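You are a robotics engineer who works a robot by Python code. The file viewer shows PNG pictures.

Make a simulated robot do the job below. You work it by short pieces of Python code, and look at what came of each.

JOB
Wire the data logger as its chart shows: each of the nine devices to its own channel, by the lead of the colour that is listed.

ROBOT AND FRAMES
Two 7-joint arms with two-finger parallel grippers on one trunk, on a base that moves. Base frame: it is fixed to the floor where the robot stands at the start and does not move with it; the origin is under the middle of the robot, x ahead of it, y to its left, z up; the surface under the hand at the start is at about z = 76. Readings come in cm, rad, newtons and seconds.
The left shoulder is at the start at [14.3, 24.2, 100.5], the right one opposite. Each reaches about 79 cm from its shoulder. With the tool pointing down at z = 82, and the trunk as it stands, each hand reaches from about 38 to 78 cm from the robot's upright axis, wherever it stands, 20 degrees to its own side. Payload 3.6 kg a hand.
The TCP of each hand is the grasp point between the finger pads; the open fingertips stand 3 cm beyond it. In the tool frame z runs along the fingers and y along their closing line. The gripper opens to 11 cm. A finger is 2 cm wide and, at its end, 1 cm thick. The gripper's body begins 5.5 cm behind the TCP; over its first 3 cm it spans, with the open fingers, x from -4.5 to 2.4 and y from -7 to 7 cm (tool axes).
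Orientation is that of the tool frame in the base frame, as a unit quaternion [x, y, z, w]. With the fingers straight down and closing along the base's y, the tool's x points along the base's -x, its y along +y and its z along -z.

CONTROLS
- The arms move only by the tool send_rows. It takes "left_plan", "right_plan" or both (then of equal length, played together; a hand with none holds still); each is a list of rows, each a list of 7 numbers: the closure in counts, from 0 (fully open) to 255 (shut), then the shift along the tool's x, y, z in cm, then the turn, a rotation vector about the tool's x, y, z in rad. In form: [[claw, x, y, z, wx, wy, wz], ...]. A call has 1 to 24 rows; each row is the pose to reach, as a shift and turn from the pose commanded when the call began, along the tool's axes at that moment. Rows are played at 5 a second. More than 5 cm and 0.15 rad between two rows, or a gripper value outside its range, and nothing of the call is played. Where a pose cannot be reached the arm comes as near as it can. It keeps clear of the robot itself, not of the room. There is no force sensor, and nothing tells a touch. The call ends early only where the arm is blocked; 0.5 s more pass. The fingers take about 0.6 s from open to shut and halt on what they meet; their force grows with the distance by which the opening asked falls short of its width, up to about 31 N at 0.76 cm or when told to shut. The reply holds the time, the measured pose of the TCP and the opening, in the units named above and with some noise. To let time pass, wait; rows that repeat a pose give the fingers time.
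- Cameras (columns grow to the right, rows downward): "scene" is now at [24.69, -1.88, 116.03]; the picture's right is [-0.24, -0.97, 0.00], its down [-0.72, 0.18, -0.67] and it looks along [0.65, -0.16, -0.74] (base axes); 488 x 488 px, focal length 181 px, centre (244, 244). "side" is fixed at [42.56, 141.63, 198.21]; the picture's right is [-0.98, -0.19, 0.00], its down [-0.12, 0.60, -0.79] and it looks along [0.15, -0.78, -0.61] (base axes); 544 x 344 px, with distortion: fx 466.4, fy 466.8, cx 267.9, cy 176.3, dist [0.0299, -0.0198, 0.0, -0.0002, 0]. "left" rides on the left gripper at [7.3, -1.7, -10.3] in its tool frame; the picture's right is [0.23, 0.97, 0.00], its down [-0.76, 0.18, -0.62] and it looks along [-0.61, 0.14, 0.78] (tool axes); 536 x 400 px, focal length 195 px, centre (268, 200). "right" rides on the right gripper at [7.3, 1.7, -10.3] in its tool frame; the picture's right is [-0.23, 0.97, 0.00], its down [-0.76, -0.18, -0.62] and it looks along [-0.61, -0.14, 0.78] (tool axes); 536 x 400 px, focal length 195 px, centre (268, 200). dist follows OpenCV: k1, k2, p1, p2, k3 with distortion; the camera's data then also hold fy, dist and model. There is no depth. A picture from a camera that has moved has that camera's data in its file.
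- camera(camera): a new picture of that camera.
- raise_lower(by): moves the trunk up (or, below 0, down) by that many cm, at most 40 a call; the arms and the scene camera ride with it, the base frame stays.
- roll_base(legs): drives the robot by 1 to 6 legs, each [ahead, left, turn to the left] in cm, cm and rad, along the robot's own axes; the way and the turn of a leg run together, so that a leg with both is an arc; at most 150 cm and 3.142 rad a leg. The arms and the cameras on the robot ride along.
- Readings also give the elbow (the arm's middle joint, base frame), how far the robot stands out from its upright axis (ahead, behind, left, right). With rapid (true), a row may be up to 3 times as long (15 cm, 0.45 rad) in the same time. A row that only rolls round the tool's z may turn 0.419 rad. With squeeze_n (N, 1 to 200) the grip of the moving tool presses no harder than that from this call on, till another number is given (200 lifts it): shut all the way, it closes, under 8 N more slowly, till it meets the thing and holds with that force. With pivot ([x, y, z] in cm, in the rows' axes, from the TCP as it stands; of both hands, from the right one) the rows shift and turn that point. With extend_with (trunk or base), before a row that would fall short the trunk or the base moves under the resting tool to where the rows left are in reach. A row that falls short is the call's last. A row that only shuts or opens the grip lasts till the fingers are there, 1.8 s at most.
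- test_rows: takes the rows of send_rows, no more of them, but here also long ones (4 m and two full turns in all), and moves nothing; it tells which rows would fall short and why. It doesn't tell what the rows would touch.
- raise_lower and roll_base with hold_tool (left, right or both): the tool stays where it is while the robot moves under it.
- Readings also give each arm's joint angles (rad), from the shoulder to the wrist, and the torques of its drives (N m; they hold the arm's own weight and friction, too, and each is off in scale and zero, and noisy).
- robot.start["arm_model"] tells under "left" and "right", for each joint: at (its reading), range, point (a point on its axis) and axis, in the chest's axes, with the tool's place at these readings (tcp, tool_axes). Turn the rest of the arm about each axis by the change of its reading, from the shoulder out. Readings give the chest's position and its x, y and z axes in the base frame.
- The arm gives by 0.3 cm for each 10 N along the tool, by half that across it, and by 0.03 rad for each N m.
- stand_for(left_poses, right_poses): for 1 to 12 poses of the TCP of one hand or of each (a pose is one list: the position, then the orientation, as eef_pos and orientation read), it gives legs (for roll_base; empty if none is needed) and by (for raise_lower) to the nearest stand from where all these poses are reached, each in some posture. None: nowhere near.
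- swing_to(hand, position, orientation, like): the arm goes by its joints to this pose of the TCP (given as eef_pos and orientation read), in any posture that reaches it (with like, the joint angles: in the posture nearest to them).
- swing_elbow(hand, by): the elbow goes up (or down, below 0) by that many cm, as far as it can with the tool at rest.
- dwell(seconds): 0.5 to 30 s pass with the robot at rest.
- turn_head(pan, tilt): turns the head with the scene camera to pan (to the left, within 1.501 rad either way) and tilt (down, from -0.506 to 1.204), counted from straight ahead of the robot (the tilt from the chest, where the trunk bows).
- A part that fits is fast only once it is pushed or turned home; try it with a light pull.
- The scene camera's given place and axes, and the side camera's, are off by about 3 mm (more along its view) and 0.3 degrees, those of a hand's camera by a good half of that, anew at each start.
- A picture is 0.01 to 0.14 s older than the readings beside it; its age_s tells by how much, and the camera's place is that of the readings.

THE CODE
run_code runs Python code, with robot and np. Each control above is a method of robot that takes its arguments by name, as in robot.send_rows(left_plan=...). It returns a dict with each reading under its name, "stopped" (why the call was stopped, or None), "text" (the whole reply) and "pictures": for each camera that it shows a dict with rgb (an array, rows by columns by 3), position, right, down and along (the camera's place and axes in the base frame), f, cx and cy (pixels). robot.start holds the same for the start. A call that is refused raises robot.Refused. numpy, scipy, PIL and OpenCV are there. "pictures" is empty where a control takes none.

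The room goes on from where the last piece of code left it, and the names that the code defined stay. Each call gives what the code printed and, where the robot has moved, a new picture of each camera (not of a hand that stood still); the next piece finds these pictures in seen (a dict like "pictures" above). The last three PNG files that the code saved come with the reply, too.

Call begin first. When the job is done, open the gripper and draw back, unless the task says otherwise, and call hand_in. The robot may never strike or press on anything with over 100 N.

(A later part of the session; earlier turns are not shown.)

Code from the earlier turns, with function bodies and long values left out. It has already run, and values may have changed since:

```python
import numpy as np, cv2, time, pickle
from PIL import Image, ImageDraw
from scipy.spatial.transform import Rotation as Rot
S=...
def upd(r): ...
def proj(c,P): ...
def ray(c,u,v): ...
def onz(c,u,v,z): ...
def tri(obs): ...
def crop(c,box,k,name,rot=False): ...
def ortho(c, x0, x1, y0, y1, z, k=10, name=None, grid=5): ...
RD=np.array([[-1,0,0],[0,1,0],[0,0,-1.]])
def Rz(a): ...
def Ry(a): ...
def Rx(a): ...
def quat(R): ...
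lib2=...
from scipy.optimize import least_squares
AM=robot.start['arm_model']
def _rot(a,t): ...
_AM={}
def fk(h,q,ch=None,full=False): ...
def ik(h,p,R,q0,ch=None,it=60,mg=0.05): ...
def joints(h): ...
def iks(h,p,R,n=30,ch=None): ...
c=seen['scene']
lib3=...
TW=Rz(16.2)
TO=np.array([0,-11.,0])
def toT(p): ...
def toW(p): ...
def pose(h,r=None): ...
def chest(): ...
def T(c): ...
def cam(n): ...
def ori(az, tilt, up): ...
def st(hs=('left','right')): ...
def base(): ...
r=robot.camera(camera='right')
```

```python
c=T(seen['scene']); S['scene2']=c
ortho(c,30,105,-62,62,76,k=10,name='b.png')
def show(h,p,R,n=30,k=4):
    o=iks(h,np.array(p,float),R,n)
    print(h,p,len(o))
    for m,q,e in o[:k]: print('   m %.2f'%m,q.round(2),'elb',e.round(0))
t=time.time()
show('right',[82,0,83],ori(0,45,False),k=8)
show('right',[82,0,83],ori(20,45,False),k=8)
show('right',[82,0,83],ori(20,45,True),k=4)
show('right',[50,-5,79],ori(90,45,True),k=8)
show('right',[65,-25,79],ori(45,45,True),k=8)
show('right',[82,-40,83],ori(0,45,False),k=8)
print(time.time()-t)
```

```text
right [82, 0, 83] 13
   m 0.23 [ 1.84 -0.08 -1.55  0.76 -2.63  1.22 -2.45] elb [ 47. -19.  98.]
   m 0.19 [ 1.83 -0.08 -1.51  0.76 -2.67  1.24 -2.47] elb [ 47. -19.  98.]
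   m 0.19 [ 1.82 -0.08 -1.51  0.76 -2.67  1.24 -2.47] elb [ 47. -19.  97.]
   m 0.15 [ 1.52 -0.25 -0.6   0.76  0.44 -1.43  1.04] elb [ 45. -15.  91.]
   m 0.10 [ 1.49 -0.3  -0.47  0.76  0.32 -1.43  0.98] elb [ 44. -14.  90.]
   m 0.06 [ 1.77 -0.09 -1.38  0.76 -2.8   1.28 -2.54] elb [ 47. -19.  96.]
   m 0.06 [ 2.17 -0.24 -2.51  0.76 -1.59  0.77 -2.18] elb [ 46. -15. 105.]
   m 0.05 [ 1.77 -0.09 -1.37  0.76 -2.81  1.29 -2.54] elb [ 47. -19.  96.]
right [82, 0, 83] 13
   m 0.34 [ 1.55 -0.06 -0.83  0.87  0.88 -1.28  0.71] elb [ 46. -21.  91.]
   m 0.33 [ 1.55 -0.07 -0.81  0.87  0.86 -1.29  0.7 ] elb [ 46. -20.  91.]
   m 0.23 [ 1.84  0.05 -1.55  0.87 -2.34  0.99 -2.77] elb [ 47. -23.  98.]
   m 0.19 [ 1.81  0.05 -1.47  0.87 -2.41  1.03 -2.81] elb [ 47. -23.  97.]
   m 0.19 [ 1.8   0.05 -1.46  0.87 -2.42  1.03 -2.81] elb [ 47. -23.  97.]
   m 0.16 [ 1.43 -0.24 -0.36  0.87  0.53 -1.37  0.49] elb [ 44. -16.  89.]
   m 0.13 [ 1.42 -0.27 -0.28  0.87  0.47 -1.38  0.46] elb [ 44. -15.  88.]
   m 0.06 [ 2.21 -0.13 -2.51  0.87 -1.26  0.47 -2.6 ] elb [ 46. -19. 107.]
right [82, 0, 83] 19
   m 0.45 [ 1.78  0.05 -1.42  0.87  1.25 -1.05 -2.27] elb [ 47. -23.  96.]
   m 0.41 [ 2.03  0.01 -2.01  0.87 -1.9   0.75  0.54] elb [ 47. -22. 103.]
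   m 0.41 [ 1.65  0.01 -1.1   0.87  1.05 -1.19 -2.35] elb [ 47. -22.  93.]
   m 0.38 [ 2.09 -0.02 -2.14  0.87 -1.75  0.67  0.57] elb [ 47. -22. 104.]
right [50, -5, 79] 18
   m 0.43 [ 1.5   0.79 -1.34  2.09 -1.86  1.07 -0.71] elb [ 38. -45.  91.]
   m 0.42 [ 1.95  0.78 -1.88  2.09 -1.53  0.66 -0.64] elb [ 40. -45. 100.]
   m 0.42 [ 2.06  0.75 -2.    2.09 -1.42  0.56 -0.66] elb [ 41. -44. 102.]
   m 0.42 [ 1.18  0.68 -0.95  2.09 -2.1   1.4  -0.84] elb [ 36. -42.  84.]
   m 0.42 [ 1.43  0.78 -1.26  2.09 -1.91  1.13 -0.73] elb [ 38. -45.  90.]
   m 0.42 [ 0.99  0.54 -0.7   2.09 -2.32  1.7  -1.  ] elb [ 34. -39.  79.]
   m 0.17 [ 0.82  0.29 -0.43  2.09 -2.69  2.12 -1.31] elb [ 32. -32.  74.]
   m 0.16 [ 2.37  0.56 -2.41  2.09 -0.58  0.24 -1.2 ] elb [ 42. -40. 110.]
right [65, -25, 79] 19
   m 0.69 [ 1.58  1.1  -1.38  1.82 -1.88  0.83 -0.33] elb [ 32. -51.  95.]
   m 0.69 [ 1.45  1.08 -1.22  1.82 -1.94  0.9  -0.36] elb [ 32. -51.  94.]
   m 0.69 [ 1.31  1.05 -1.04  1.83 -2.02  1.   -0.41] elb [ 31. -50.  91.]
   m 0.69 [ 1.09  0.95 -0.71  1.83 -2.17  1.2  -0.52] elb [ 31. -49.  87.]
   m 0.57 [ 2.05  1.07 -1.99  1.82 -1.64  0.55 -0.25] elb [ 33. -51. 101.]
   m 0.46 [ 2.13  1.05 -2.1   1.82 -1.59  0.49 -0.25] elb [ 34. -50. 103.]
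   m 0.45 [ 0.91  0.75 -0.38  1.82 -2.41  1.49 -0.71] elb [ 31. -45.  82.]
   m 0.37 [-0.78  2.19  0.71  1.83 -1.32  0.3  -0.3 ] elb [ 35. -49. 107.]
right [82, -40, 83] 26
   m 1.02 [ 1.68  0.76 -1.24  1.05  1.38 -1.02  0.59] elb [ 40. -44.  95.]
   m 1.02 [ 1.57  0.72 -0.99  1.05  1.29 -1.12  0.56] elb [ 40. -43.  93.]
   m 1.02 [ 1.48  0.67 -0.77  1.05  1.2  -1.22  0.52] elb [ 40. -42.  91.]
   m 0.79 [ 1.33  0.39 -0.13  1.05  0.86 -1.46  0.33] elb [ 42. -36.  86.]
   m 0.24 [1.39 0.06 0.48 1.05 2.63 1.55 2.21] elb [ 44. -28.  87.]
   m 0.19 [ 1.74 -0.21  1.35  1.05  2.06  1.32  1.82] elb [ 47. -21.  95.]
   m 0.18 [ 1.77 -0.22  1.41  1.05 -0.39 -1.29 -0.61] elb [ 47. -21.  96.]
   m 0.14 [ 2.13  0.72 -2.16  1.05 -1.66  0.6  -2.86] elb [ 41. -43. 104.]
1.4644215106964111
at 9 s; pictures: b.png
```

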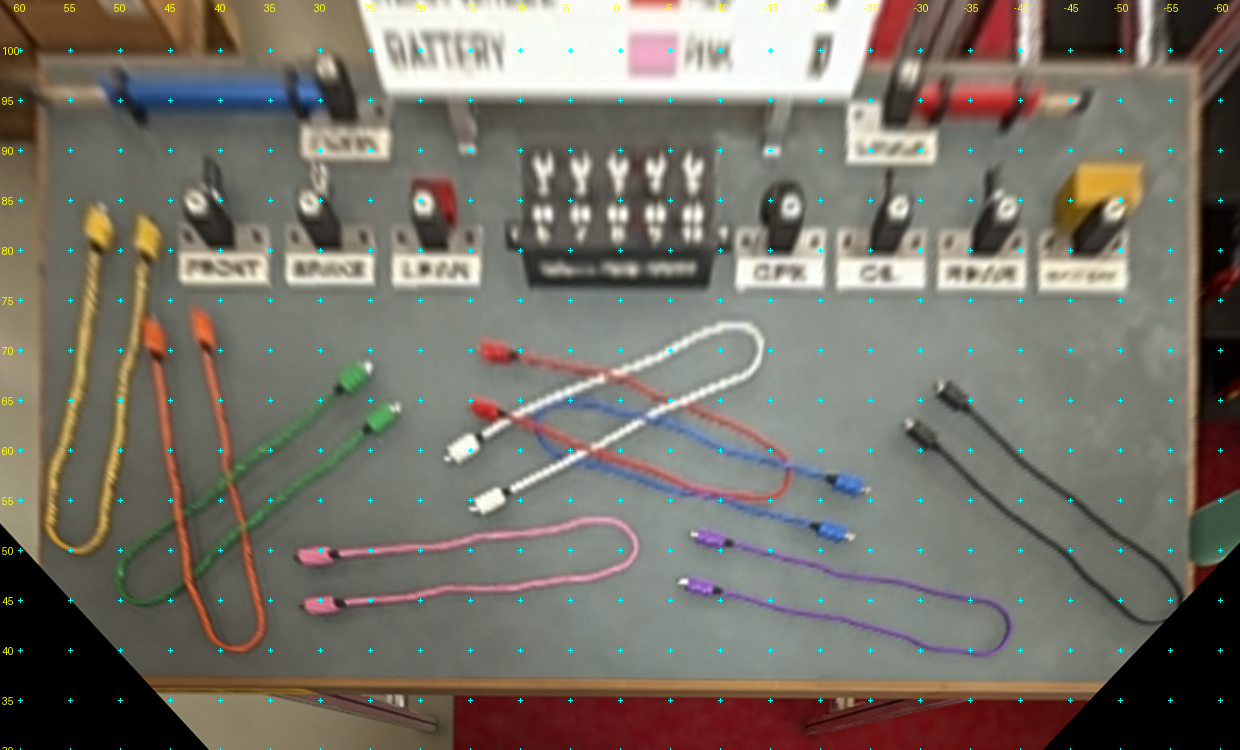

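```python
lib4 = r'''
def swing(h,p,R,like=None):
    kw={} if like is None else {'like':[float(x) for x in like]}
    r=upd(robot.swing_to(hand=h,position=toW(p).tolist(),orientation=quat(TW.T@R),**kw))
    S['cmd'][h]=(np.array(p,float),R); return r
def mkrows(h,wps,step=3.0,astep=0.12,start=None,grip=None):
    # wps: list of (p,R); returns absolute poses
    p0,R0=start or pose(h); out=[]
    for p1,R1 in wps:
        p1=np.array(p1,float); rv=Rot.from_matrix(R0.T@R1).as_rotvec()
        n=max(1,int(np.ceil(max(np.linalg.norm(p1-p0)/step,np.linalg.norm(rv)/astep))))
        for i in range(1,n+1):
            out.append((p0+(p1-p0)*i/n,R0@Rot.from_rotvec(rv*i/n).as_matrix()))
        p0,R0=p1,R1
    return out
def rel(ps,p0,R0,g):
    return [[int(g)]+(R0.T@(p-p0)).tolist()+Rot.from_matrix(R0.T@R).as_rotvec().tolist() for p,R in ps]
def test(h,wps,verbose=True):
    p0,R0=pose(h); ps=mkrows(h,wps,8,0.35)
    r=robot.test_rows(**{h+'_plan':rel(ps[:24],p0,R0,S['grip'][h])})
    if verbose: print(r['text'])
    return r
def play(h,ps,start=None,**kw):
    p0,R0=start or pose(h); i=0; r=None
    while i<len(ps):
        j=i
        while j<len(ps) and j-i<24 and np.linalg.norm(Rot.from_matrix(R0.T@ps[j][1]).as_rotvec())<2.8: j+=1
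        r=upd(robot.send_rows(**{h+'_plan':rel(ps[i:j],p0,R0,S['grip'][h])},**kw))
        p0,R0=ps[j-1]; i=j; S['cmd'][h]=(p0,R0)
        p,R=pose(h); e=np.linalg.norm(p-p0); a=np.linalg.norm(Rot.from_matrix(R.T@R0).as_rotvec())
        if r.get('stopped') or e>1.0 or a>0.06:
            print(r['text']); raise RuntimeError('short: %.2f cm %.3f rad'%(e,a))
    return r
def go(h,p=None,R=None,step=3.0,astep=0.12,via=(),**kw):
    p0,R0=pose(h)
    if p is None: p=p0
    if R is None: R=R0
    return play(h,mkrows(h,list(via)+[(np.array(p,float),R)],step,astep),**kw)
def grip(h,g,**kw):
    S['grip'][h]=int(g); return upd(robot.send_rows(**{h+'_plan':[[int(g),0,0,0,0,0,0]]},**kw))
def gap2c(w): return int(round(255*(1-w/11.0)))
def snap(h):
    c=cam(h); S.setdefault('pics',[]).append(c); c['id']=len(S['pics'])-1; return c
'''
open('lib4.py','w').write(lib4); exec(lib4)
p=np.array([58,-14,98.]);R=ori(30,30,True)
q,e=ik('right',p,R,[1.7,0.8,-1.5,1.8,-1.8,0.9,-0.3]);print(q,e,fk('right',q,full=True)[2][3])
r=swing('right',p,R,q); print(r['text']); st()
```

```text
[ 2.279  0.793 -1.52   2.021 -2.035  1.599  0.269] 0.007894555190343648 [ 38.393 -44.783 108.84 ]
time: 13.0
left_eef_pos: [37.23, 22.93, 111.82]
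left_orientation: [0.145, 0.989, 0.0, -0.001]
left_finger_gap: 11.01
left_joint angles: [2.56, 0.859, -0.951, 2.199, -1.646, 2.751, -2.552]
left_joint torques: [5.71, -4.05, 2.15, -3.96, 0.03, 0.03, 0.16]
left_elbow: [47.81, 45.36, 115.17]
right_eef_pos: [54.89, -19.04, 97.93]
right_orientation: [0.959, 0.116, 0.257, -0.03]
right_finger_gap: 11.01
right_joint angles: [2.248, 0.794, -1.511, 2.028, -2.061, 1.599, 0.272]
right_joint torques: [13.11, -1.35, 6.66, -2.02, -0.15, -0.56, -0.01]
right_elbow: [27.69, -43.25, 108.49]
trunk travel left (down, up): [-12.5, 63.8]
robot x, y, heading: [5.2, 9.84, -0.289]
stands out: [61.4, 30.1, 53.6, 50.7]
chest position: [16.9, 6.41, 101.72]
chest axes: [[0.8997, -0.2706, -0.3426], [0.288, 0.9576, 0.0], [0.3281, -0.0986, 0.9395]]
head pan, tilt: [0.002, 0.801]
left p [ 29.35  21.41 111.82] z [-0.002 -0.    -1.   ] x [-1.     0.008  0.002] gap 11.01 elb [ 33.  46. 115.] q [ 2.56  0.86 -0.95  2.2  -1.65  2.75 -2.55]
right p [ 58.02 -13.97  97.93] z [ 0.434  0.248 -0.866] x [0.75  0.433 0.5  ] gap 11.01 elb [ 39. -45. 108.] q [ 2.25  0.79 -1.51  2.03 -2.06  1.6   0.27]
at 13 s; pictures: scene, right, side
```

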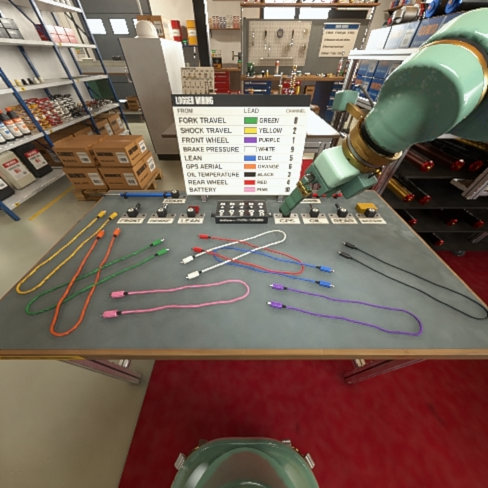

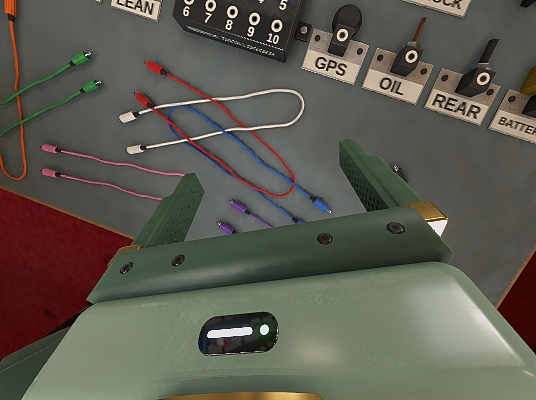

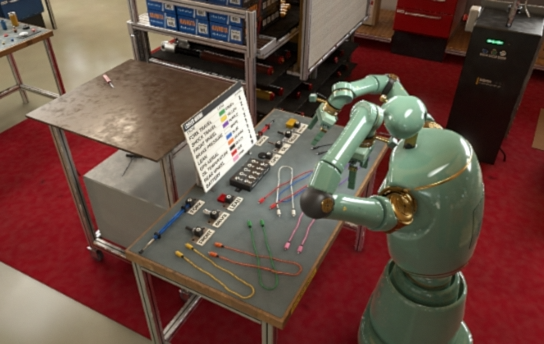

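```python
a=snap('right')
go('right',[68,-4,92],ori(15,85,True)); c1=snap('right'); crop(c1,(100,0,450,230),3,'a.png')
go('right',[77,-3,88],ori(15,45,True)); c2=snap('right'); crop(c2,(130,10,410,210),4,'b.png'); st(['right'])
print(c1['id'],c2['id'])
```

```text
time: 14.9
left_eef_pos: [37.24, 22.94, 111.82]
left_orientation: [0.145, 0.989, 0.0, -0.001]
left_finger_gap: 11.01
left_joint angles: [2.583, 0.853, -0.956, 2.185, -1.649, 2.768, -2.566]
left_joint torques: [5.63, -3.39, 2.33, -4.04, 0.09, 0.01, 0.14]
left_elbow: [47.75, 45.19, 115.17]
right_eef_pos: [62.24, -15.06, 94.68]
right_orientation: [0.855, 0.044, 0.517, -0.011]
right_finger_gap: 11.01
right_joint angles: [2.258, 0.661, -1.847, 2.152, -2.85, 1.223, 1.152]
right_joint torques: [13.1, -1.31, 6.96, -2.3, -0.41, -0.31, 0.01]
right_elbow: [30.8, -40.92, 108.24]
right hand out of reach, approached as far as the arm can: row 6 (row 6: joint 5 at its end (1 is at the shoulder); short by 1.2 cm and 0.07 rad)
right joints allow a turn about the tool's z of: [1.92, -4.712]
trunk travel left (down, up): [-12.5, 63.8]
robot x, y, heading: [5.2, 9.84, -0.289]
stands out: [67.3, 30.1, 53.5, 47.9]
chest position: [17.0, 6.27, 101.21]
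chest axes: [[0.8975, -0.27, -0.3488], [0.288, 0.9576, -0.0002], [0.334, -0.1002, 0.9372]]
head pan, tilt: [0.002, 0.801]
Traceback (most recent call last):
  File "code9", line 2, in <module>
    go('right',[68,-4,92],ori(15,85,True)); c1=snap('right'); crop(c1,(100,0,450,230),3,'a.png')
    ~~^^^^^^^^^^^^^^^^^^^^^^^^^^^^^^^^^^^^
RuntimeError: short: 6.34 cm 0.411 rad
at 15 s; pictures: scene, right, side
```

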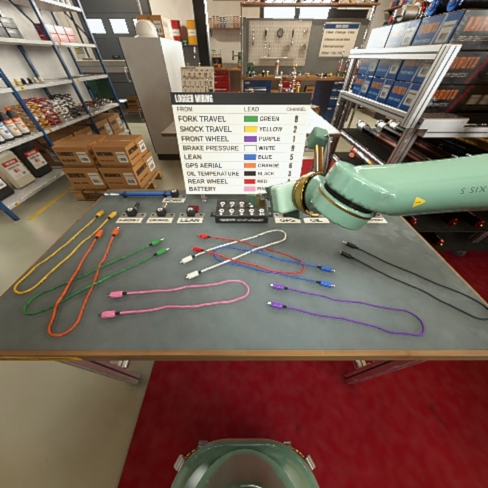

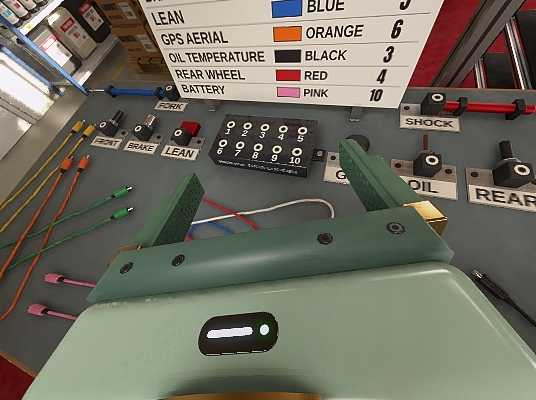

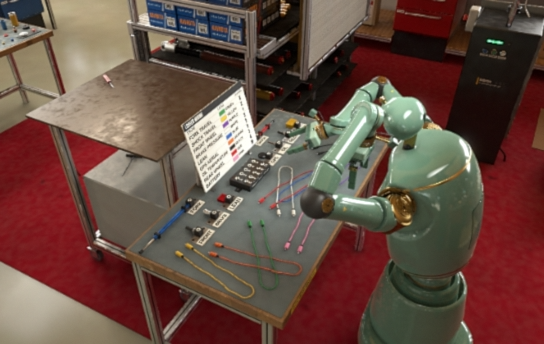

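```python
c1=snap('right')
r=test('right',[([64,-6,110],ori(30,65,True))]); print({k:v for k,v in r.items() if k!='text'})
r=test('right',[([64,-6,110],ori(0,95,True))]); print({k:v for k,v in r.items() if k!='text'})
```

```text
every row is in reach
{'stopped': None, 'every row is in reach': '', 'pictures': {}}
right hand would fall short: row 1, 2 (row 1: joint 5 at its end (1 is at the shoulder); short by 6.9 cm and 0.297 rad; another posture of the arm reaches the last pose; with extend_with the robot looks for a place from which the rows are in reach)
{'stopped': None, 'right hand would fall short': 'row 1, 2 (row 1: joint 5 at its end (1 is at the shoulder); short by 6.9 cm and 0.297 rad; another posture of the arm reaches the last pose; with extend_with the robot looks for a place from which the rows are in reach)', 'pictures': {}}
at 15 s; pictures: scene, side
```

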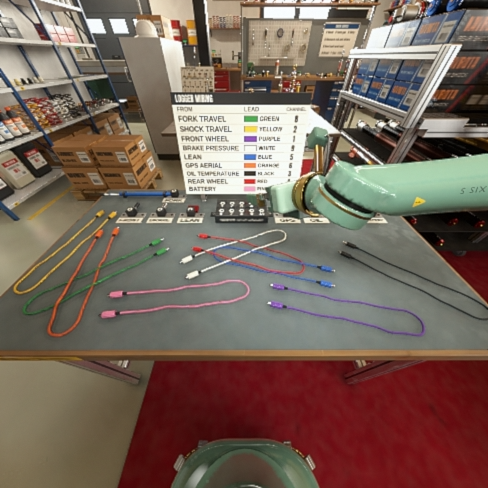

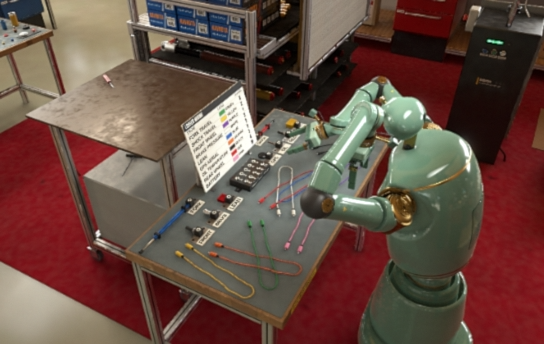

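```python
lib5 = r'''
def ok(h,wps):
    r=test(h,wps,False)
    if 'every row is in reach' not in r['text']: print(r['text']); return False
    return True
def go(h,p=None,R=None,step=3.0,astep=0.12,via=(),check=True,**kw):
    p0,R0=pose(h)
    if p is None: p=p0
    if R is None: R=R0
    wps=list(via)+[(np.array(p,float),R)]
    if check and not ok(h,wps): raise RuntimeError('not in reach')
    return play(h,mkrows(h,wps,step,astep),**kw)
'''
open('lib5.py','w').write(lib5); exec(lib5)
go('right',[68,-6,110],ori(30,65,True)); c1=snap('right'); crop(c1,(100,0,536,260),2.5,'a.png')
go('right',[78,-3,88],ori(30,45,True)); c2=snap('right'); crop(c2,(130,10,410,210),4,'b.png'); st(['right'])
print(c1['id'],c2['id'])
```

```text
right p [78.02 -3.11 88.  ] z [ 0.62   0.354 -0.7  ] x [0.608 0.346 0.714] gap 11.01 elb [ 46. -31. 104.] q [ 2.06  0.29 -1.8   1.24 -2.03  0.85  0.4 ]
2 3
at 19 s; pictures: scene, right, side, a.png, b.png
```

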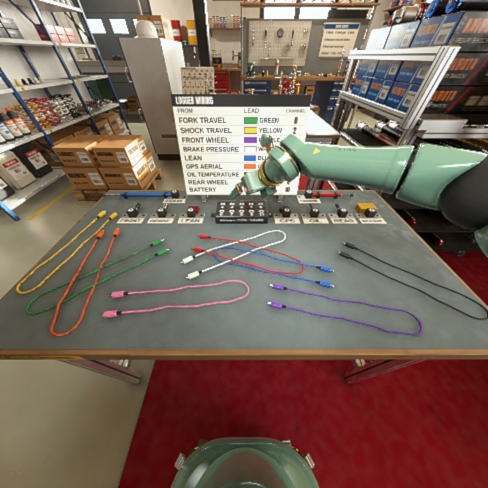

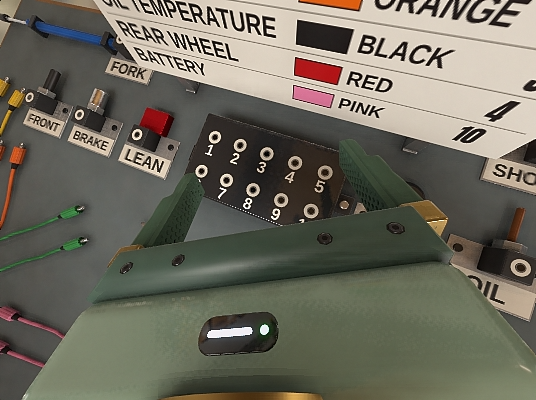

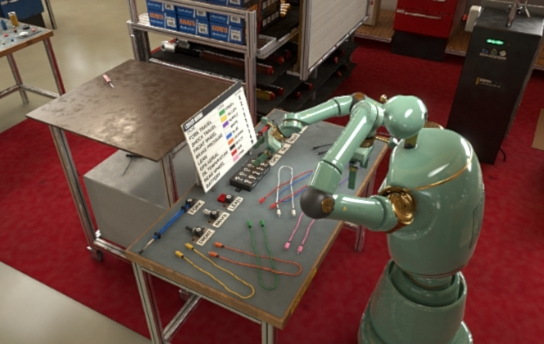

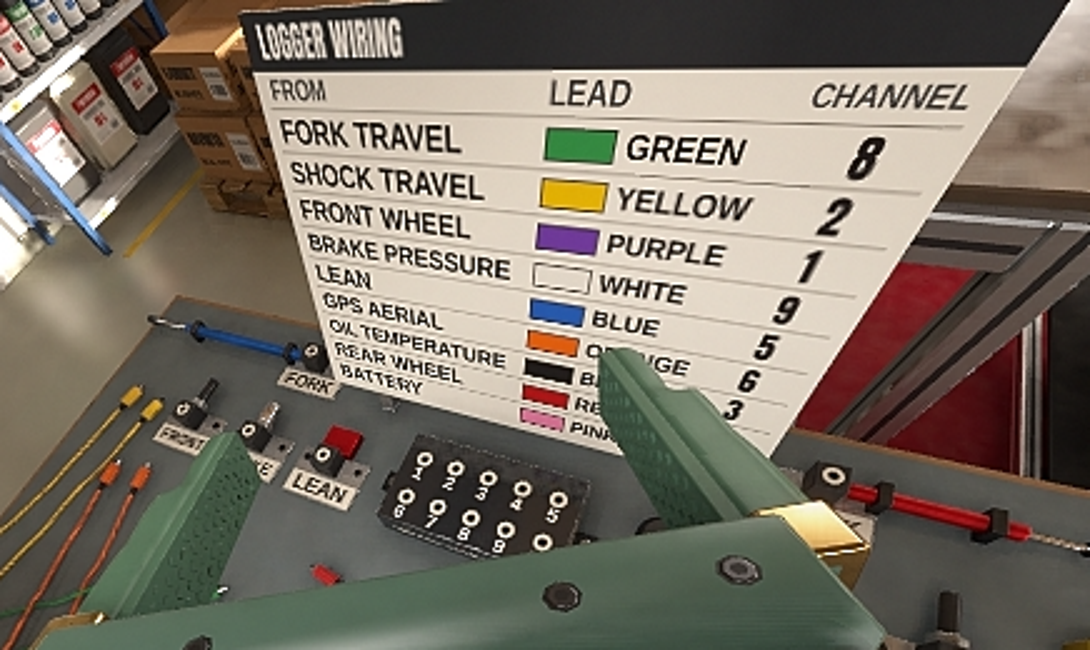

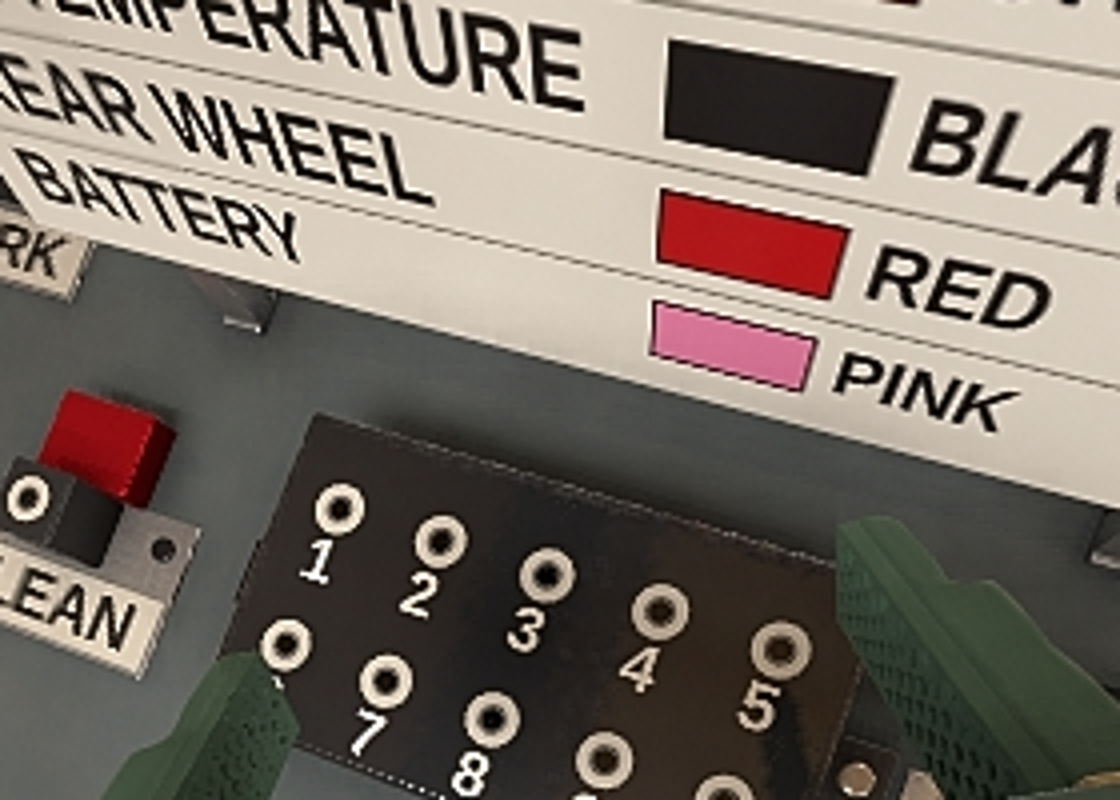

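```python
P=S['pics']
print(tri([(P[3],215,137.25),(P[2],270,183.6),(P[1],231,125)]))
print(tri([(P[3],325.25,172.25),(P[2],323.2,200.4),(P[1],303,131)]))
def survey(h,L):
    ids=[]
    for p,az,tl,up in L:
        R=ori(az,tl,up)
        if ok(h,[(np.array(p,float),R)]):
            go(h,p,R,check=False); robot.dwell(seconds=0.5); upd(robot.dwell(seconds=0.5)); ids.append(snap(h)['id'])
        else: print('skip',p,az,tl)
    return ids
def sheet(ids,name,cols=3,k=1,box=(0,0,536,260)):
    w,hh=int((box[2]-box[0])*k),int((box[3]-box[1])*k); im=Image.new('RGB',(w*cols,hh*((len(ids)+cols-1)//cols)))
    for n,i in enumerate(ids):
        t=Image.fromarray(S['pics'][i]['rgb']).crop(box).resize((w,hh),Image.BICUBIC); ImageDraw.Draw(t).text((3,3),str(i),fill=(255,255,0)); im.paste(t,(w*(n%cols),hh*(n//cols)))
    im.save(name)
ids=survey('right',[([76,-1,86],25,45,True),([78,-6,87],60,30,True),([79,-8,87],90,45,True),([79,-6,88],110,25,True),([72,-2,87],10,15,True),
  ([76,-18,87],10,40,True),([77,-30,87],0,45,True),([77,-42,87],-10,45,True),([78,-42,88],50,35,True),([86,-32,89],10,45,True),([80,-30,88],70,40,True),([72,-32,88],-20,20,True)])
sheet(ids,'a.png'); st(['right'])
```

```text
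(array([82.886,  7.341, 79.021]), [array([ 0.1, -0.4]), array([0.2, 0.2]), array([-0.3, -0.1])])
(array([82.628, -6.41 , 79.198]), [array([-0.4,  0.2]), array([ 0.8, -0. ]), array([-0.8,  0.1])])
right hand would fall short: row 2 (row 2: the arm is stretched; short by 0.9 cm and 0.227 rad; the last pose is in reach with the trunk moved by -10.0 cm; with extend_with the robot looks for a place from which the rows are in reach)
skip [79, -8, 87] 90 45
right hand would fall short: row 2, 3 (row 2: the arm is stretched; short by 0.6 cm and 0.314 rad; no clear posture reaches the last pose from here; it does with the base 20.0 cm ahead and 0.0 to the left; with extend_with the robot looks for a place from which the rows are in reach)
skip [79, -6, 88] 110 25
right hand would fall short: row 3 (row 3: the arm is stretched; short by 1.3 cm and 0.262 rad; the last pose is in reach with the trunk moved by -5.0 cm; with extend_with the robot looks for a place from which the rows are in reach)
skip [80, -30, 88] 70 40
right p [ 72.05 -31.83  88.17] z [ 0.325 -0.118 -0.938] x [ 0.881 -0.324  0.346] gap 11.01 elb [ 40. -41. 111.] q [ 2.41  0.65 -2.23  1.36 -1.78  1.32  0.61]
at 43 s; pictures: scene, right, side, a.png
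```

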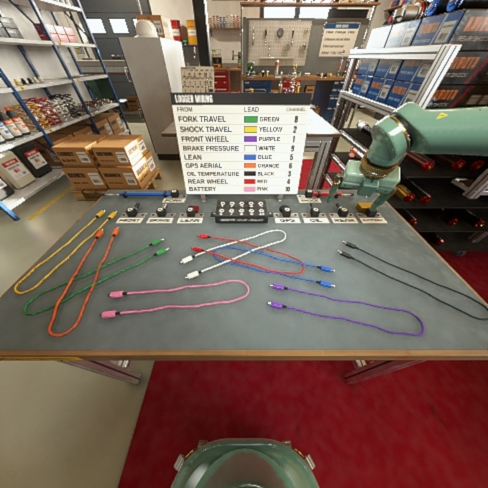

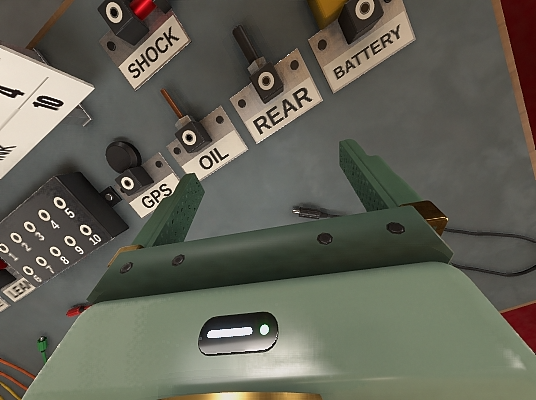

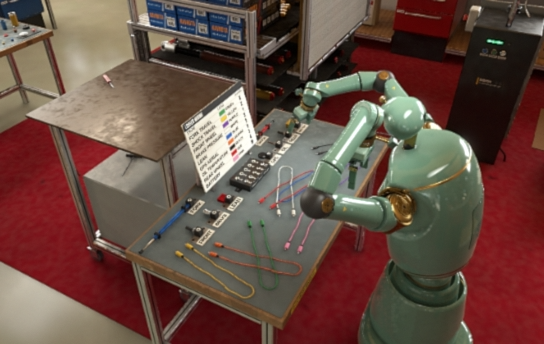

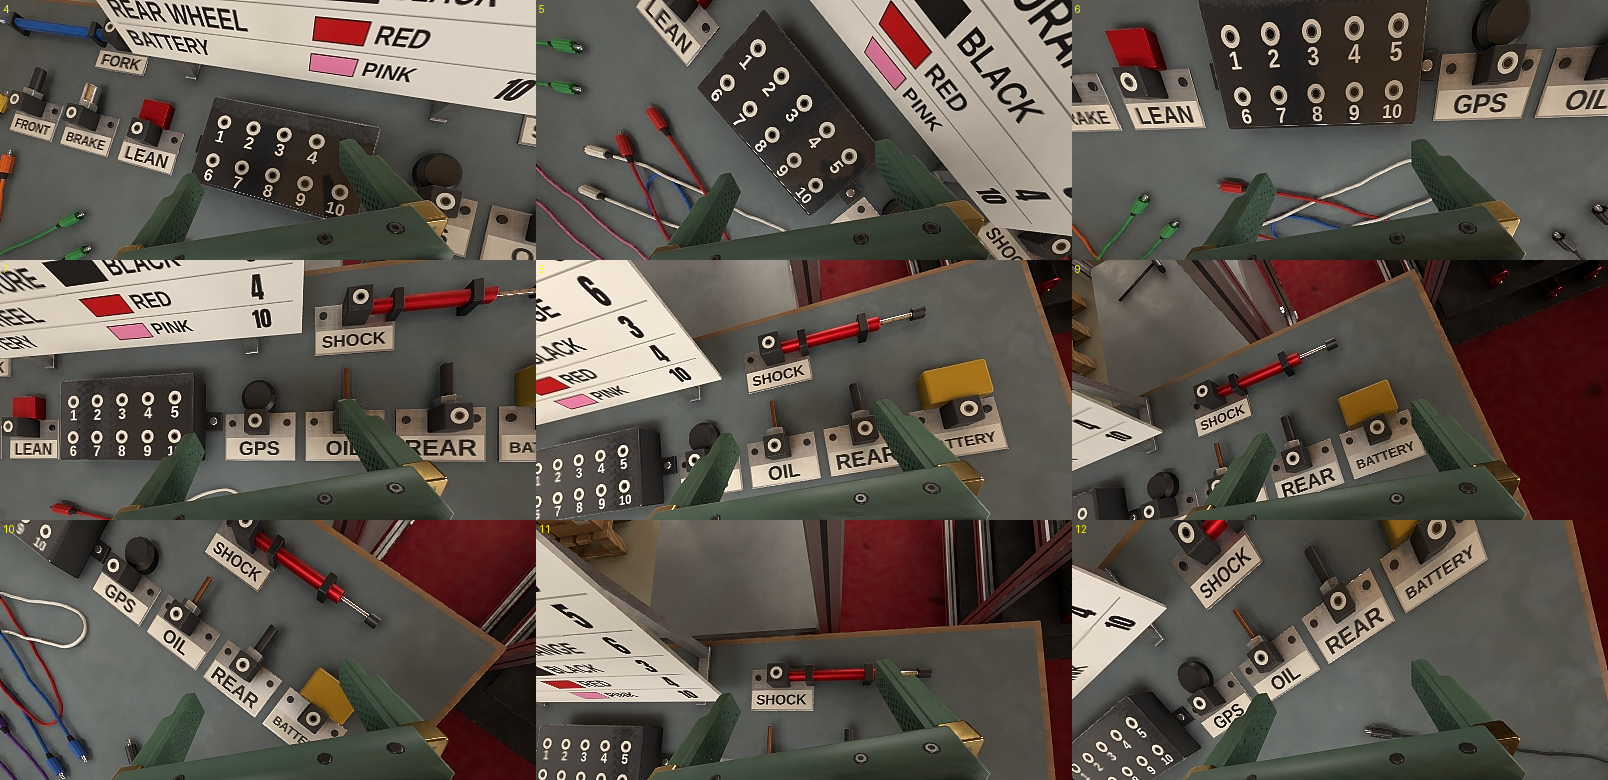

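```python
lib6 = r'''
def patch(c,P,half=1.5,k=30):
    n=int(2*half*k)+1; o=(np.arange(n)-(n-1)/2)/k
    X,Y=np.meshgrid(P[0]-o,P[1]-o,indexing='ij'); Q=np.stack([X,Y,0*X+P[2]],-1).reshape(-1,3)
    uv=proj(c,Q).reshape(n,n,2).astype(np.float32)-0.5
    return cv2.remap(c['rgb'],uv[...,0],uv[...,1],cv2.INTER_CUBIC)
def findring(c,P,search=0.6,k=30):
    P=np.array(P,float)
    if (P-c['position'])@c['along']<3: return None
    u,v=proj(c,P)[0]; H,W=c['rgb'].shape[:2]
    if not(10<u<W-10 and 10<v<H-10): return None
    th=1.0; g=patch(c,P,th+search,k).astype(np.float32).mean(2)
    n=int(2*th*k)+1; o=(np.arange(n)-(n-1)/2)/k; rr=np.hypot(*np.meshgrid(o,o))
    t=cv2.GaussianBlur(((rr>0.38)&(rr<0.76)).astype(np.float32),(0,0),2.0)
    m=cv2.matchTemplate(g,t,cv2.TM_CCOEFF_NORMED); i,j=np.unravel_index(m.argmax(),m.shape)
    if i in(0,m.shape[0]-1) or j in (0,m.shape[1]-1): return None
    di=0.5*(m[i-1,j]-m[i+1,j])/(m[i-1,j]-2*m[i,j]+m[i+1,j]); dj=0.5*(m[i,j-1]-m[i,j+1])/(m[i,j-1]-2*m[i,j]+m[i,j+1])
    Q=P-np.array([i+di-(m.shape[0]-1)/2,j+dj-(m.shape[1]-1)/2,0])/k
    return Q,proj(c,Q)[0],float(m[i,j])
def cM(c): return np.array([c['right'],c['down'],c['along']]).T
CAL=globals().get('CAL',{'left':np.zeros(6),'right':np.zeros(6),'scene':np.zeros(6),'side':np.zeros(6)})
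def K(c,x=None,name=None):
    # calibrated copy
    c=c.get('raw',c)
    if x is None: x=CAL[name or c['name']]
    M=cM(c); d=dict(c); d['raw']=c; d['position']=c['position']+M@x[:3]
    d['right'],d['down'],d['along']=(M@Rot.from_rotvec(x[3:]).as_matrix()).T
    return d
'''
open('lib6.py','w').write(lib6); exec(lib6)
for c in P[4:]:
    p,R=c['tool']; print(c['id'],R.T@(c['position']-p),np.degrees(Rot.from_matrix(R.T@cM(c)).as_rotvec()).round(2))
SO={}
for i in range(10): SO[str(i+1)]=np.array([82.85-0.05*(i%5)-(4.5 if i>4 else 0),7.3-3.42*(i%5),79.1])
c=P[7]
for n,(u,v) in {'LEAN':(8,167),'GPS':(258,158),'REAR':(459,156),'SHOCK':(361,37)}.items(): SO[n]=onz(c,u,v,79.1)
c=P[8]
for n,(u,v) in {'OIL':(238,185),'BATTERY':(433,149)}.items(): SO[n]=onz(c,u,v,79.1)
c=P[4]
for n,(u,v) in {'FRONT':(14,99),'BRAKE':(68,112),'LEAN':(136,128),'FORK':(112,32)}.items(): SO[n]=onz(c,u,v,79.1)
OB=[]
for c in P[2:]:
    for n,Q in SO.items():
        f=findring(c,Q,0.7)
        if f and f[2]>0.72: OB.append((c['id'],n,f[1],f[2]))
for n in SO:
    o=[(P[i],*uv) for i,m,uv,s in OB if m==n]
    if len(o)>1: Q,res=tri(o); print(n,SO[n],Q,len(o),np.abs(res).max())
    else: print(n,SO[n],len(o))
```

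```text
4 [  7.248   1.809 -10.401] [-27.41 -34.54  98.88]
5 [  7.206   1.564 -10.353] [-27.3  -34.59  98.71]
6 [  7.29    1.734 -10.275] [-27.55 -34.66  98.72]
7 [  7.269   1.751 -10.384] [-27.46 -34.49  98.73]
8 [  7.257   1.554 -10.338] [-27.29 -34.55  98.75]
9 [  7.256   1.686 -10.36 ] [-27.49 -34.53  98.89]
10 [  7.173   1.634 -10.346] [-27.38 -34.54  98.8 ]
11 [  7.367   1.725 -10.28 ] [-27.31 -34.68  98.66]
12 [  7.286   1.734 -10.267] [-27.4  -34.61  98.77]
1 [82.85  7.3  79.1 ] [82.673  7.086 79.36 ] 7 1.9
2 [82.8   3.88 79.1 ] [82.66   3.709 79.336] 9 1.9
3 [82.75  0.46 79.1 ] [82.626  0.32  79.34 ] 9 1.7
4 [82.7  -2.96 79.1 ] [82.59  -3.068 79.346] 9 1.6
5 [82.65 -6.38 79.1 ] [82.589 -6.427 79.3  ] 9 1.8
6 [78.35  7.3  79.1 ] [78.296  7.113 79.388] 7 1.8
7 [78.3   3.88 79.1 ] [78.277  3.743 79.359] 9 1.7
8 [78.25  0.46 79.1 ] [78.242  0.353 79.365] 9 1.6
9 [78.2  -2.96 79.1 ] [78.207 -3.029 79.365] 9 1.5
10 [78.15 -6.38 79.1 ] [78.175 -6.414 79.319] 11 1.9
LEAN [79.99  17.856 79.1  ] [80.214 18.594 78.422] 4 1.0
GPS [ 79.907 -16.035  79.1  ] [ 79.785 -15.661  78.711] 6 1.7
REAR [ 79.407 -35.268  79.1  ] [ 79.62  -35.567  78.587] 6 1.8
SHOCK [ 91.729 -26.638  79.1  ] [ 92.246 -26.667  78.571] 6 1.2
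OIL [ 79.646 -25.613  79.1  ] [ 79.667 -25.606  78.671] 4 1.4
BATTERY [ 79.357 -45.128  79.1  ] [ 79.516 -45.612  78.534] 4 1.8
FRONT [80.204 38.274 79.1  ] [80.425 39.705 78.465] 3 0.8
BRAKE [80.081 28.489 79.1  ] [80.333 29.127 78.474] 3 0.9
FORK [91.611 25.79  79.1  ] 0
at 43 s; pictures: none, as the robot has not moved
```

```python
def bundle(OB,names,cams=('right',),verbose=True):
    P=S['pics']
    def un(x): return {h:x[6*i:6*i+6] for i,h in enumerate(cams)},{n:x[6*len(cams)+3*i:6*len(cams)+3*i+3] for i,n in enumerate(names)}
    ob=[o for o in OB if o[1] in names]
    def f(x):
        C,Q=un(x); kc={i:K(P[i],C.get(P[i]['name'],CAL[P[i]['name']])) for i in set(o[0] for o in ob)}
        r=[proj(kc[i],Q[n])[0]-uv for i,n,uv,s in ob]
        return np.r_[np.ravel(r),np.ravel([C[h]/np.array([.3,.3,.3,.006,.006,.006])*0.5 for h in cams])]
    x0=np.r_[np.ravel([CAL[h] for h in cams]),np.ravel([SO[n] for n in names])]
    s=least_squares(f,x0,loss='soft_l1',f_scale=0.7); C,Q=un(s.x)
    r=s.fun[:2*len(ob)].reshape(-1,2)
    if verbose:
        print('rms',r.std(),{h:(C[h][:3],np.degrees(C[h][3:])) for h in cams})
        for i in sorted(set(o[0] for o in ob)):
            rr=r[[o[0]==i for o in ob]]; print('  pic',i,len(rr),rr.mean(0).round(2),rr.std(0).round(2))
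    return C,Q
C,Q=bundle(OB,[n for n in SO if n!='FORK'])
for n in Q: print(n,Q[n])
for i in range(4):
    c=cam('right'); print(c['position'],c['along'])
for i in range(4):
    r=upd(robot.dwell(seconds=0.5)); c=cam('right'); print(pose('right')[0],r['right_orientation'],c['position'],c['along'],joints('right'))
```

```text
rms 0.40961352383362093 {'right': (array([ 0.164, -0.018, -0.19 ]), array([-0.065,  0.079,  0.136]))}
  pic 2 15 [0.36 0.16] [0.26 0.13]
  pic 3 14 [0.23 0.39] [0.33 0.16]
  pic 4 13 [-0.98 -0.2 ] [0.31 0.09]
  pic 5 10 [0.29 0.02] [0.05 0.05]
  pic 6 11 [0.06 0.2 ] [0.1  0.16]
  pic 7 13 [-0.16 -0.4 ] [0.43 0.16]
  pic 8 13 [ 0.16 -0.07] [0.37 0.2 ]
  pic 9 6 [0.17 0.55] [0.35 0.08]
  pic 10 5 [-0.89 -0.29] [0.4  0.16]
  pic 11 10 [ 0.23 -0.09] [0.14 0.07]
  pic 12 14 [-0.06 -0.08] [0.13 0.07]
1 [82.75  6.87 79.46]
2 [82.72   3.498 79.435]
3 [82.682  0.109 79.438]
4 [82.642 -3.284 79.445]
5 [82.621 -6.657 79.419]
6 [78.367  6.928 79.457]
7 [78.334  3.546 79.454]
8 [78.292  0.155 79.459]
9 [78.25  -3.235 79.463]
10 [78.213 -6.627 79.424]
LEAN [80.252 18.273 78.577]
GPS [ 79.784 -15.906  78.866]
REAR [ 79.565 -35.794  78.789]
SHOCK [ 92.135 -26.951  78.784]
OIL [ 79.669 -25.845  78.853]
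BATTERY [ 79.491 -45.875  78.544]
FRONT [80.564 39.515 78.519]
BRAKE [80.434 28.921 78.53 ]
[ 74.537 -34.612 100.32 ] [-0.232  0.238 -0.943]
[ 74.537 -34.612 100.32 ] [-0.232  0.238 -0.943]
[ 74.537 -34.612 100.32 ] [-0.232  0.238 -0.943]
[ 74.537 -34.612 100.32 ] [-0.232  0.238 -0.943]
[ 72.054 -31.835  88.17 ] [0.935, -0.307, 0.167, 0.054] [ 74.534 -34.603 100.32 ] [-0.232  0.238 -0.943] [ 2.414  0.648 -2.227  1.365 -1.782  1.321  0.607]
[ 72.054 -31.835  88.17 ] [0.935, -0.307, 0.167, 0.054] [ 74.528 -34.615 100.32 ] [-0.232  0.238 -0.943] [ 2.414  0.648 -2.227  1.365 -1.782  1.321  0.607]
[ 72.054 -31.835  88.17 ] [0.935, -0.307, 0.167, 0.054] [ 74.528 -34.615 100.32 ] [-0.232  0.238 -0.943] [ 2.414  0.648 -2.227  1.365 -1.782  1.321  0.607]
[ 72.054 -31.835  88.17 ] [0.935, -0.307, 0.167, 0.054] [ 74.528 -34.615 100.32 ] [-0.232  0.238 -0.943] [ 2.414  0.648 -2.227  1.365 -1.782  1.321  0.607]
at 45 s; pictures: scene, side
```

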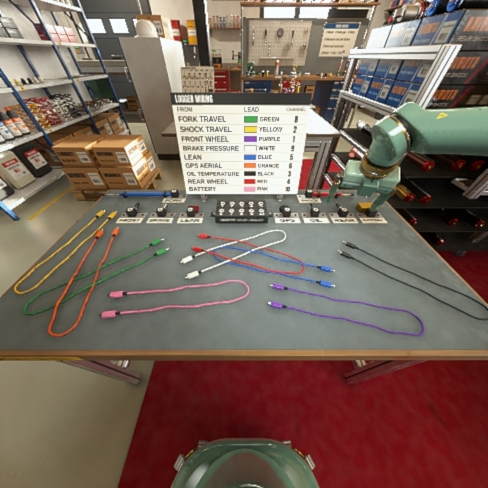

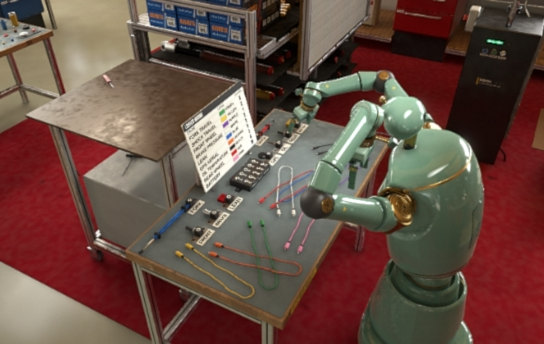

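```python
mt=np.mean([c['tool'][1].T@(c['position']-c['tool'][0]) for c in P[4:]],0); mR=Rot.from_matrix([c['tool'][1].T@cM(c) for c in P[4:]]).mean().as_matrix()
print(mt,mR.T)
P0=list(P)
for w in (0,0.5,1):
    PP=[]
    for c in P0:
        d=dict(c); p,R=c['tool']; d['position']=(1-w)*c['position']+w*(p+R@mt)
        M=Rot.from_matrix([cM(c),R@mR]).mean(weights=[1-w+1e-9,w+1e-9]).as_matrix(); d['right'],d['down'],d['along']=M.T; PP.append(d)
    S['pics']=PP; print(w); C,Q=bundle([o for o in OB if o[0]>3],[n for n in SO if n!='FORK'])
S['pics']=P=P0
```

```text
[  7.261   1.688 -10.334] [[-0.228  0.974  0.   ]
 [-0.761 -0.178 -0.624]
 [-0.607 -0.142  0.782]]
0
rms 0.30763893983033774 {'right': (array([ 0.279,  0.022, -0.048]), array([ 0.159, -0.237, -0.023]))}
  pic 4 13 [-0.7   0.04] [0.39 0.08]
  pic 5 10 [0.25 0.17] [0.05 0.05]
  pic 6 11 [ 0.22 -0.02] [0.1 0.1]
  pic 7 13 [-0.13 -0.32] [0.09 0.12]
  pic 8 13 [0.1  0.03] [0.33 0.14]
  pic 9 6 [0.12 0.58] [0.24 0.11]
  pic 10 5 [-0.07 -0.2 ] [0.16 0.18]
  pic 11 10 [ 0.14 -0.  ] [0.06 0.1 ]
  pic 12 14 [-0.03 -0.04] [0.22 0.11]
0.5
rms 0.2582265386750263 {'right': (array([ 0.196, -0.083, -0.074]), array([ 0.048, -0.141,  0.022]))}
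  pic 4 13 [-0.35 -0.  ] [0.19 0.08]
  pic 5 10 [0.12 0.12] [0.04 0.03]
  pic 6 11 [0.13 0.01] [0.06 0.07]
  pic 7 13 [ 0.21 -0.28] [0.1  0.14]
  pic 8 13 [-0.36  0.18] [0.22 0.14]
  pic 9 6 [0.23 0.67] [0.1  0.24]
  pic 10 5 [-0.   -0.03] [0.06 0.1 ]
  pic 11 10 [ 0.12 -0.21] [0.1  0.12]
  pic 12 14 [-0.01 -0.07] [0.15 0.14]
1
rms 0.3694798327868708 {'right': (array([ 0.111, -0.179, -0.1  ]), array([-0.043, -0.036,  0.062]))}
  pic 4 13 [-0.05 -0.04] [0.04 0.09]
  pic 5 10 [-0.04  0.03] [0.07 0.02]
  pic 6 11 [-0.    0.08] [0.02 0.05]
  pic 7 13 [ 0.55 -0.25] [0.13 0.18]
  pic 8 13 [-0.84  0.31] [0.21 0.21]
  pic 9 6 [0.29 0.72] [0.08 0.37]
  pic 10 5 [0.08 0.14] [0.23 0.18]
  pic 11 10 [ 0.06 -0.44] [0.14 0.19]
  pic 12 14 [-0.01 -0.12] [0.14 0.21]
at 45 s; pictures: none, as the robot has not moved
```

```python
lib7 = r'''
MT={'right':np.array([7.27,1.70,-10.33]),'left':np.array([7.27,-1.70,-10.33])}
def _mr(s):
    a=np.array([-0.6068,-0.1419*s,0.7820]); r=np.array([-0.2277*s,0.9737,0]); a/=np.linalg.norm(a); r-=a*(a@r); r/=np.linalg.norm(r)
    return np.array([r,np.cross(a,r),a]).T
MR={'right':_mr(1),'left':_mr(-1)}
def fuse(c):
    h=c['name']; p,R=c['tool']; d=dict(c); d['tool0']=(p,R); d['given']=(c['position'],cM(c))
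    Rc=cM(c)@MR[h].T; pc=c['position']-Rc@MT[h]
    Rm=Rot.from_matrix([R,Rc]).mean().as_matrix(); pm=(p+pc)/2
    d['tool']=(pm,Rm); d['position']=pm+Rm@MT[h]; d['right'],d['down'],d['along']=(Rm@MR[h]).T
    return d
def snap(h,wait=True):
    if wait: upd(robot.dwell(seconds=0.5))
    c=cam(h)
    if h in MT: c=fuse(c)
    c['gap']={k:S['last'][k+'_finger_gap'] for k in MT}; c['tools']={k:pose(k) for k in MT}
    S['pics'].append(c); c['id']=len(S['pics'])-1; return K(c)
def toolcam(h):
    # calibrated camera in the tool frame
    c={'name':h,'position':MT[h],'f':195.1,'cx':268.,'cy':200.}; c['right'],c['down'],c['along']=MR[h].T; return K(c)
def mark(c,box,k,name=None,pts=(),lines=(),ticks=10,rot=False):
    im=Image.fromarray(c['rgb']).crop(box); im=im.resize((int(im.width*k),int(im.height*k)),Image.BICUBIC)
    W,H=im.size
    if rot: im=im.rotate(180)
    d=ImageDraw.Draw(im)
    def f(u,v):
        x,y=(u-box[0])*k,(v-box[1])*k
        return (W-x,H-y) if rot else (x,y)
    for Q in pts:
        x,y=f(*proj(c,Q)[0]); d.line((x-4,y,x+4,y),fill=(0,255,255)); d.line((x,y-4,x,y+4),fill=(0,255,255))
    for L in lines: d.line([f(*uv) for uv in proj(c,L)],fill=(255,255,0))
    if ticks:
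        for u in range(int(np.ceil(box[0]/ticks))*ticks,box[2],ticks): x,_=f(u,0); d.line((x,0,x,5),fill=(255,255,0)); d.text((x+2,4),str(u),fill=(255,255,0))
        for v in range(int(np.ceil(box[1]/ticks))*ticks,box[3],ticks): _,y=f(0,v); d.line((0,y,5,y),fill=(255,255,0)); d.text((7,y-5),str(v),fill=(255,255,0))
    if name: im.save(name)
    return im
def survey(h,L):
    ids=[]
    for p,az,tl,up in L:
        R=ori(az,tl,up)
        if ok(h,[(np.array(p,float),R)]): go(h,p,R,check=False); ids.append(snap(h)['id'])
        else: print('skip',p,az,tl)
    return ids
'''
open('lib7.py','w').write(lib7); exec(lib7)
S['pics']=P=[fuse(c) for c in P0]
C,Q=bundle(OB,[n for n in SO if n!='FORK']); CAL['right']=C['right']; SO.update(Q)
R=ori(48,45,True); tip=np.array([60.5,-31,80.5])
go('right',tip-3*R[:,2],R,via=[([62,-34,90],ori(20,35,True))]); c=snap('right')
tc=toolcam('right'); tc['rgb']=c['rgb']
L=[[(x,s*5.5,z) for x,z in((-1,-3),(-1,3),(1,3),(1,-3))] for s in(-1,1)]+[[(1,s*5.5,3),(1,s*6.5,3),(1,s*6.5,1)] for s in(-1,1)]
mark(tc,(130,90,430,260),4,'a.png',lines=L)
ortho(c,55,70,-40,-25,76.7,k=60,name='b.png',grid=1)
```

```text
rms 0.30658362318707155 {'right': (array([ 0.111, -0.067, -0.162]), array([-0.026,  0.066,  0.121]))}
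  pic 2 15 [ 0.24 -0.03] [0.17 0.19]
  pic 3 14 [0.06 0.49] [0.18 0.12]
  pic 4 13 [-0.51 -0.22] [0.15 0.05]
  pic 5 10 [ 0.2  -0.04] [0.04 0.04]
  pic 6 11 [0.06 0.13] [0.07 0.1 ]
  pic 7 13 [ 0.29 -0.36] [0.24 0.18]
  pic 8 13 [-0.31  0.09] [0.23 0.24]
  pic 9 6 [0.2  0.63] [0.18 0.1 ]
  pic 10 5 [-0.34 -0.02] [0.14 0.1 ]
  pic 11 10 [ 0.15 -0.26] [0.15 0.12]
  pic 12 14 [-0.05 -0.1 ] [0.09 0.11]
at 48 s; pictures: scene, right, side, a.png, b.png
```

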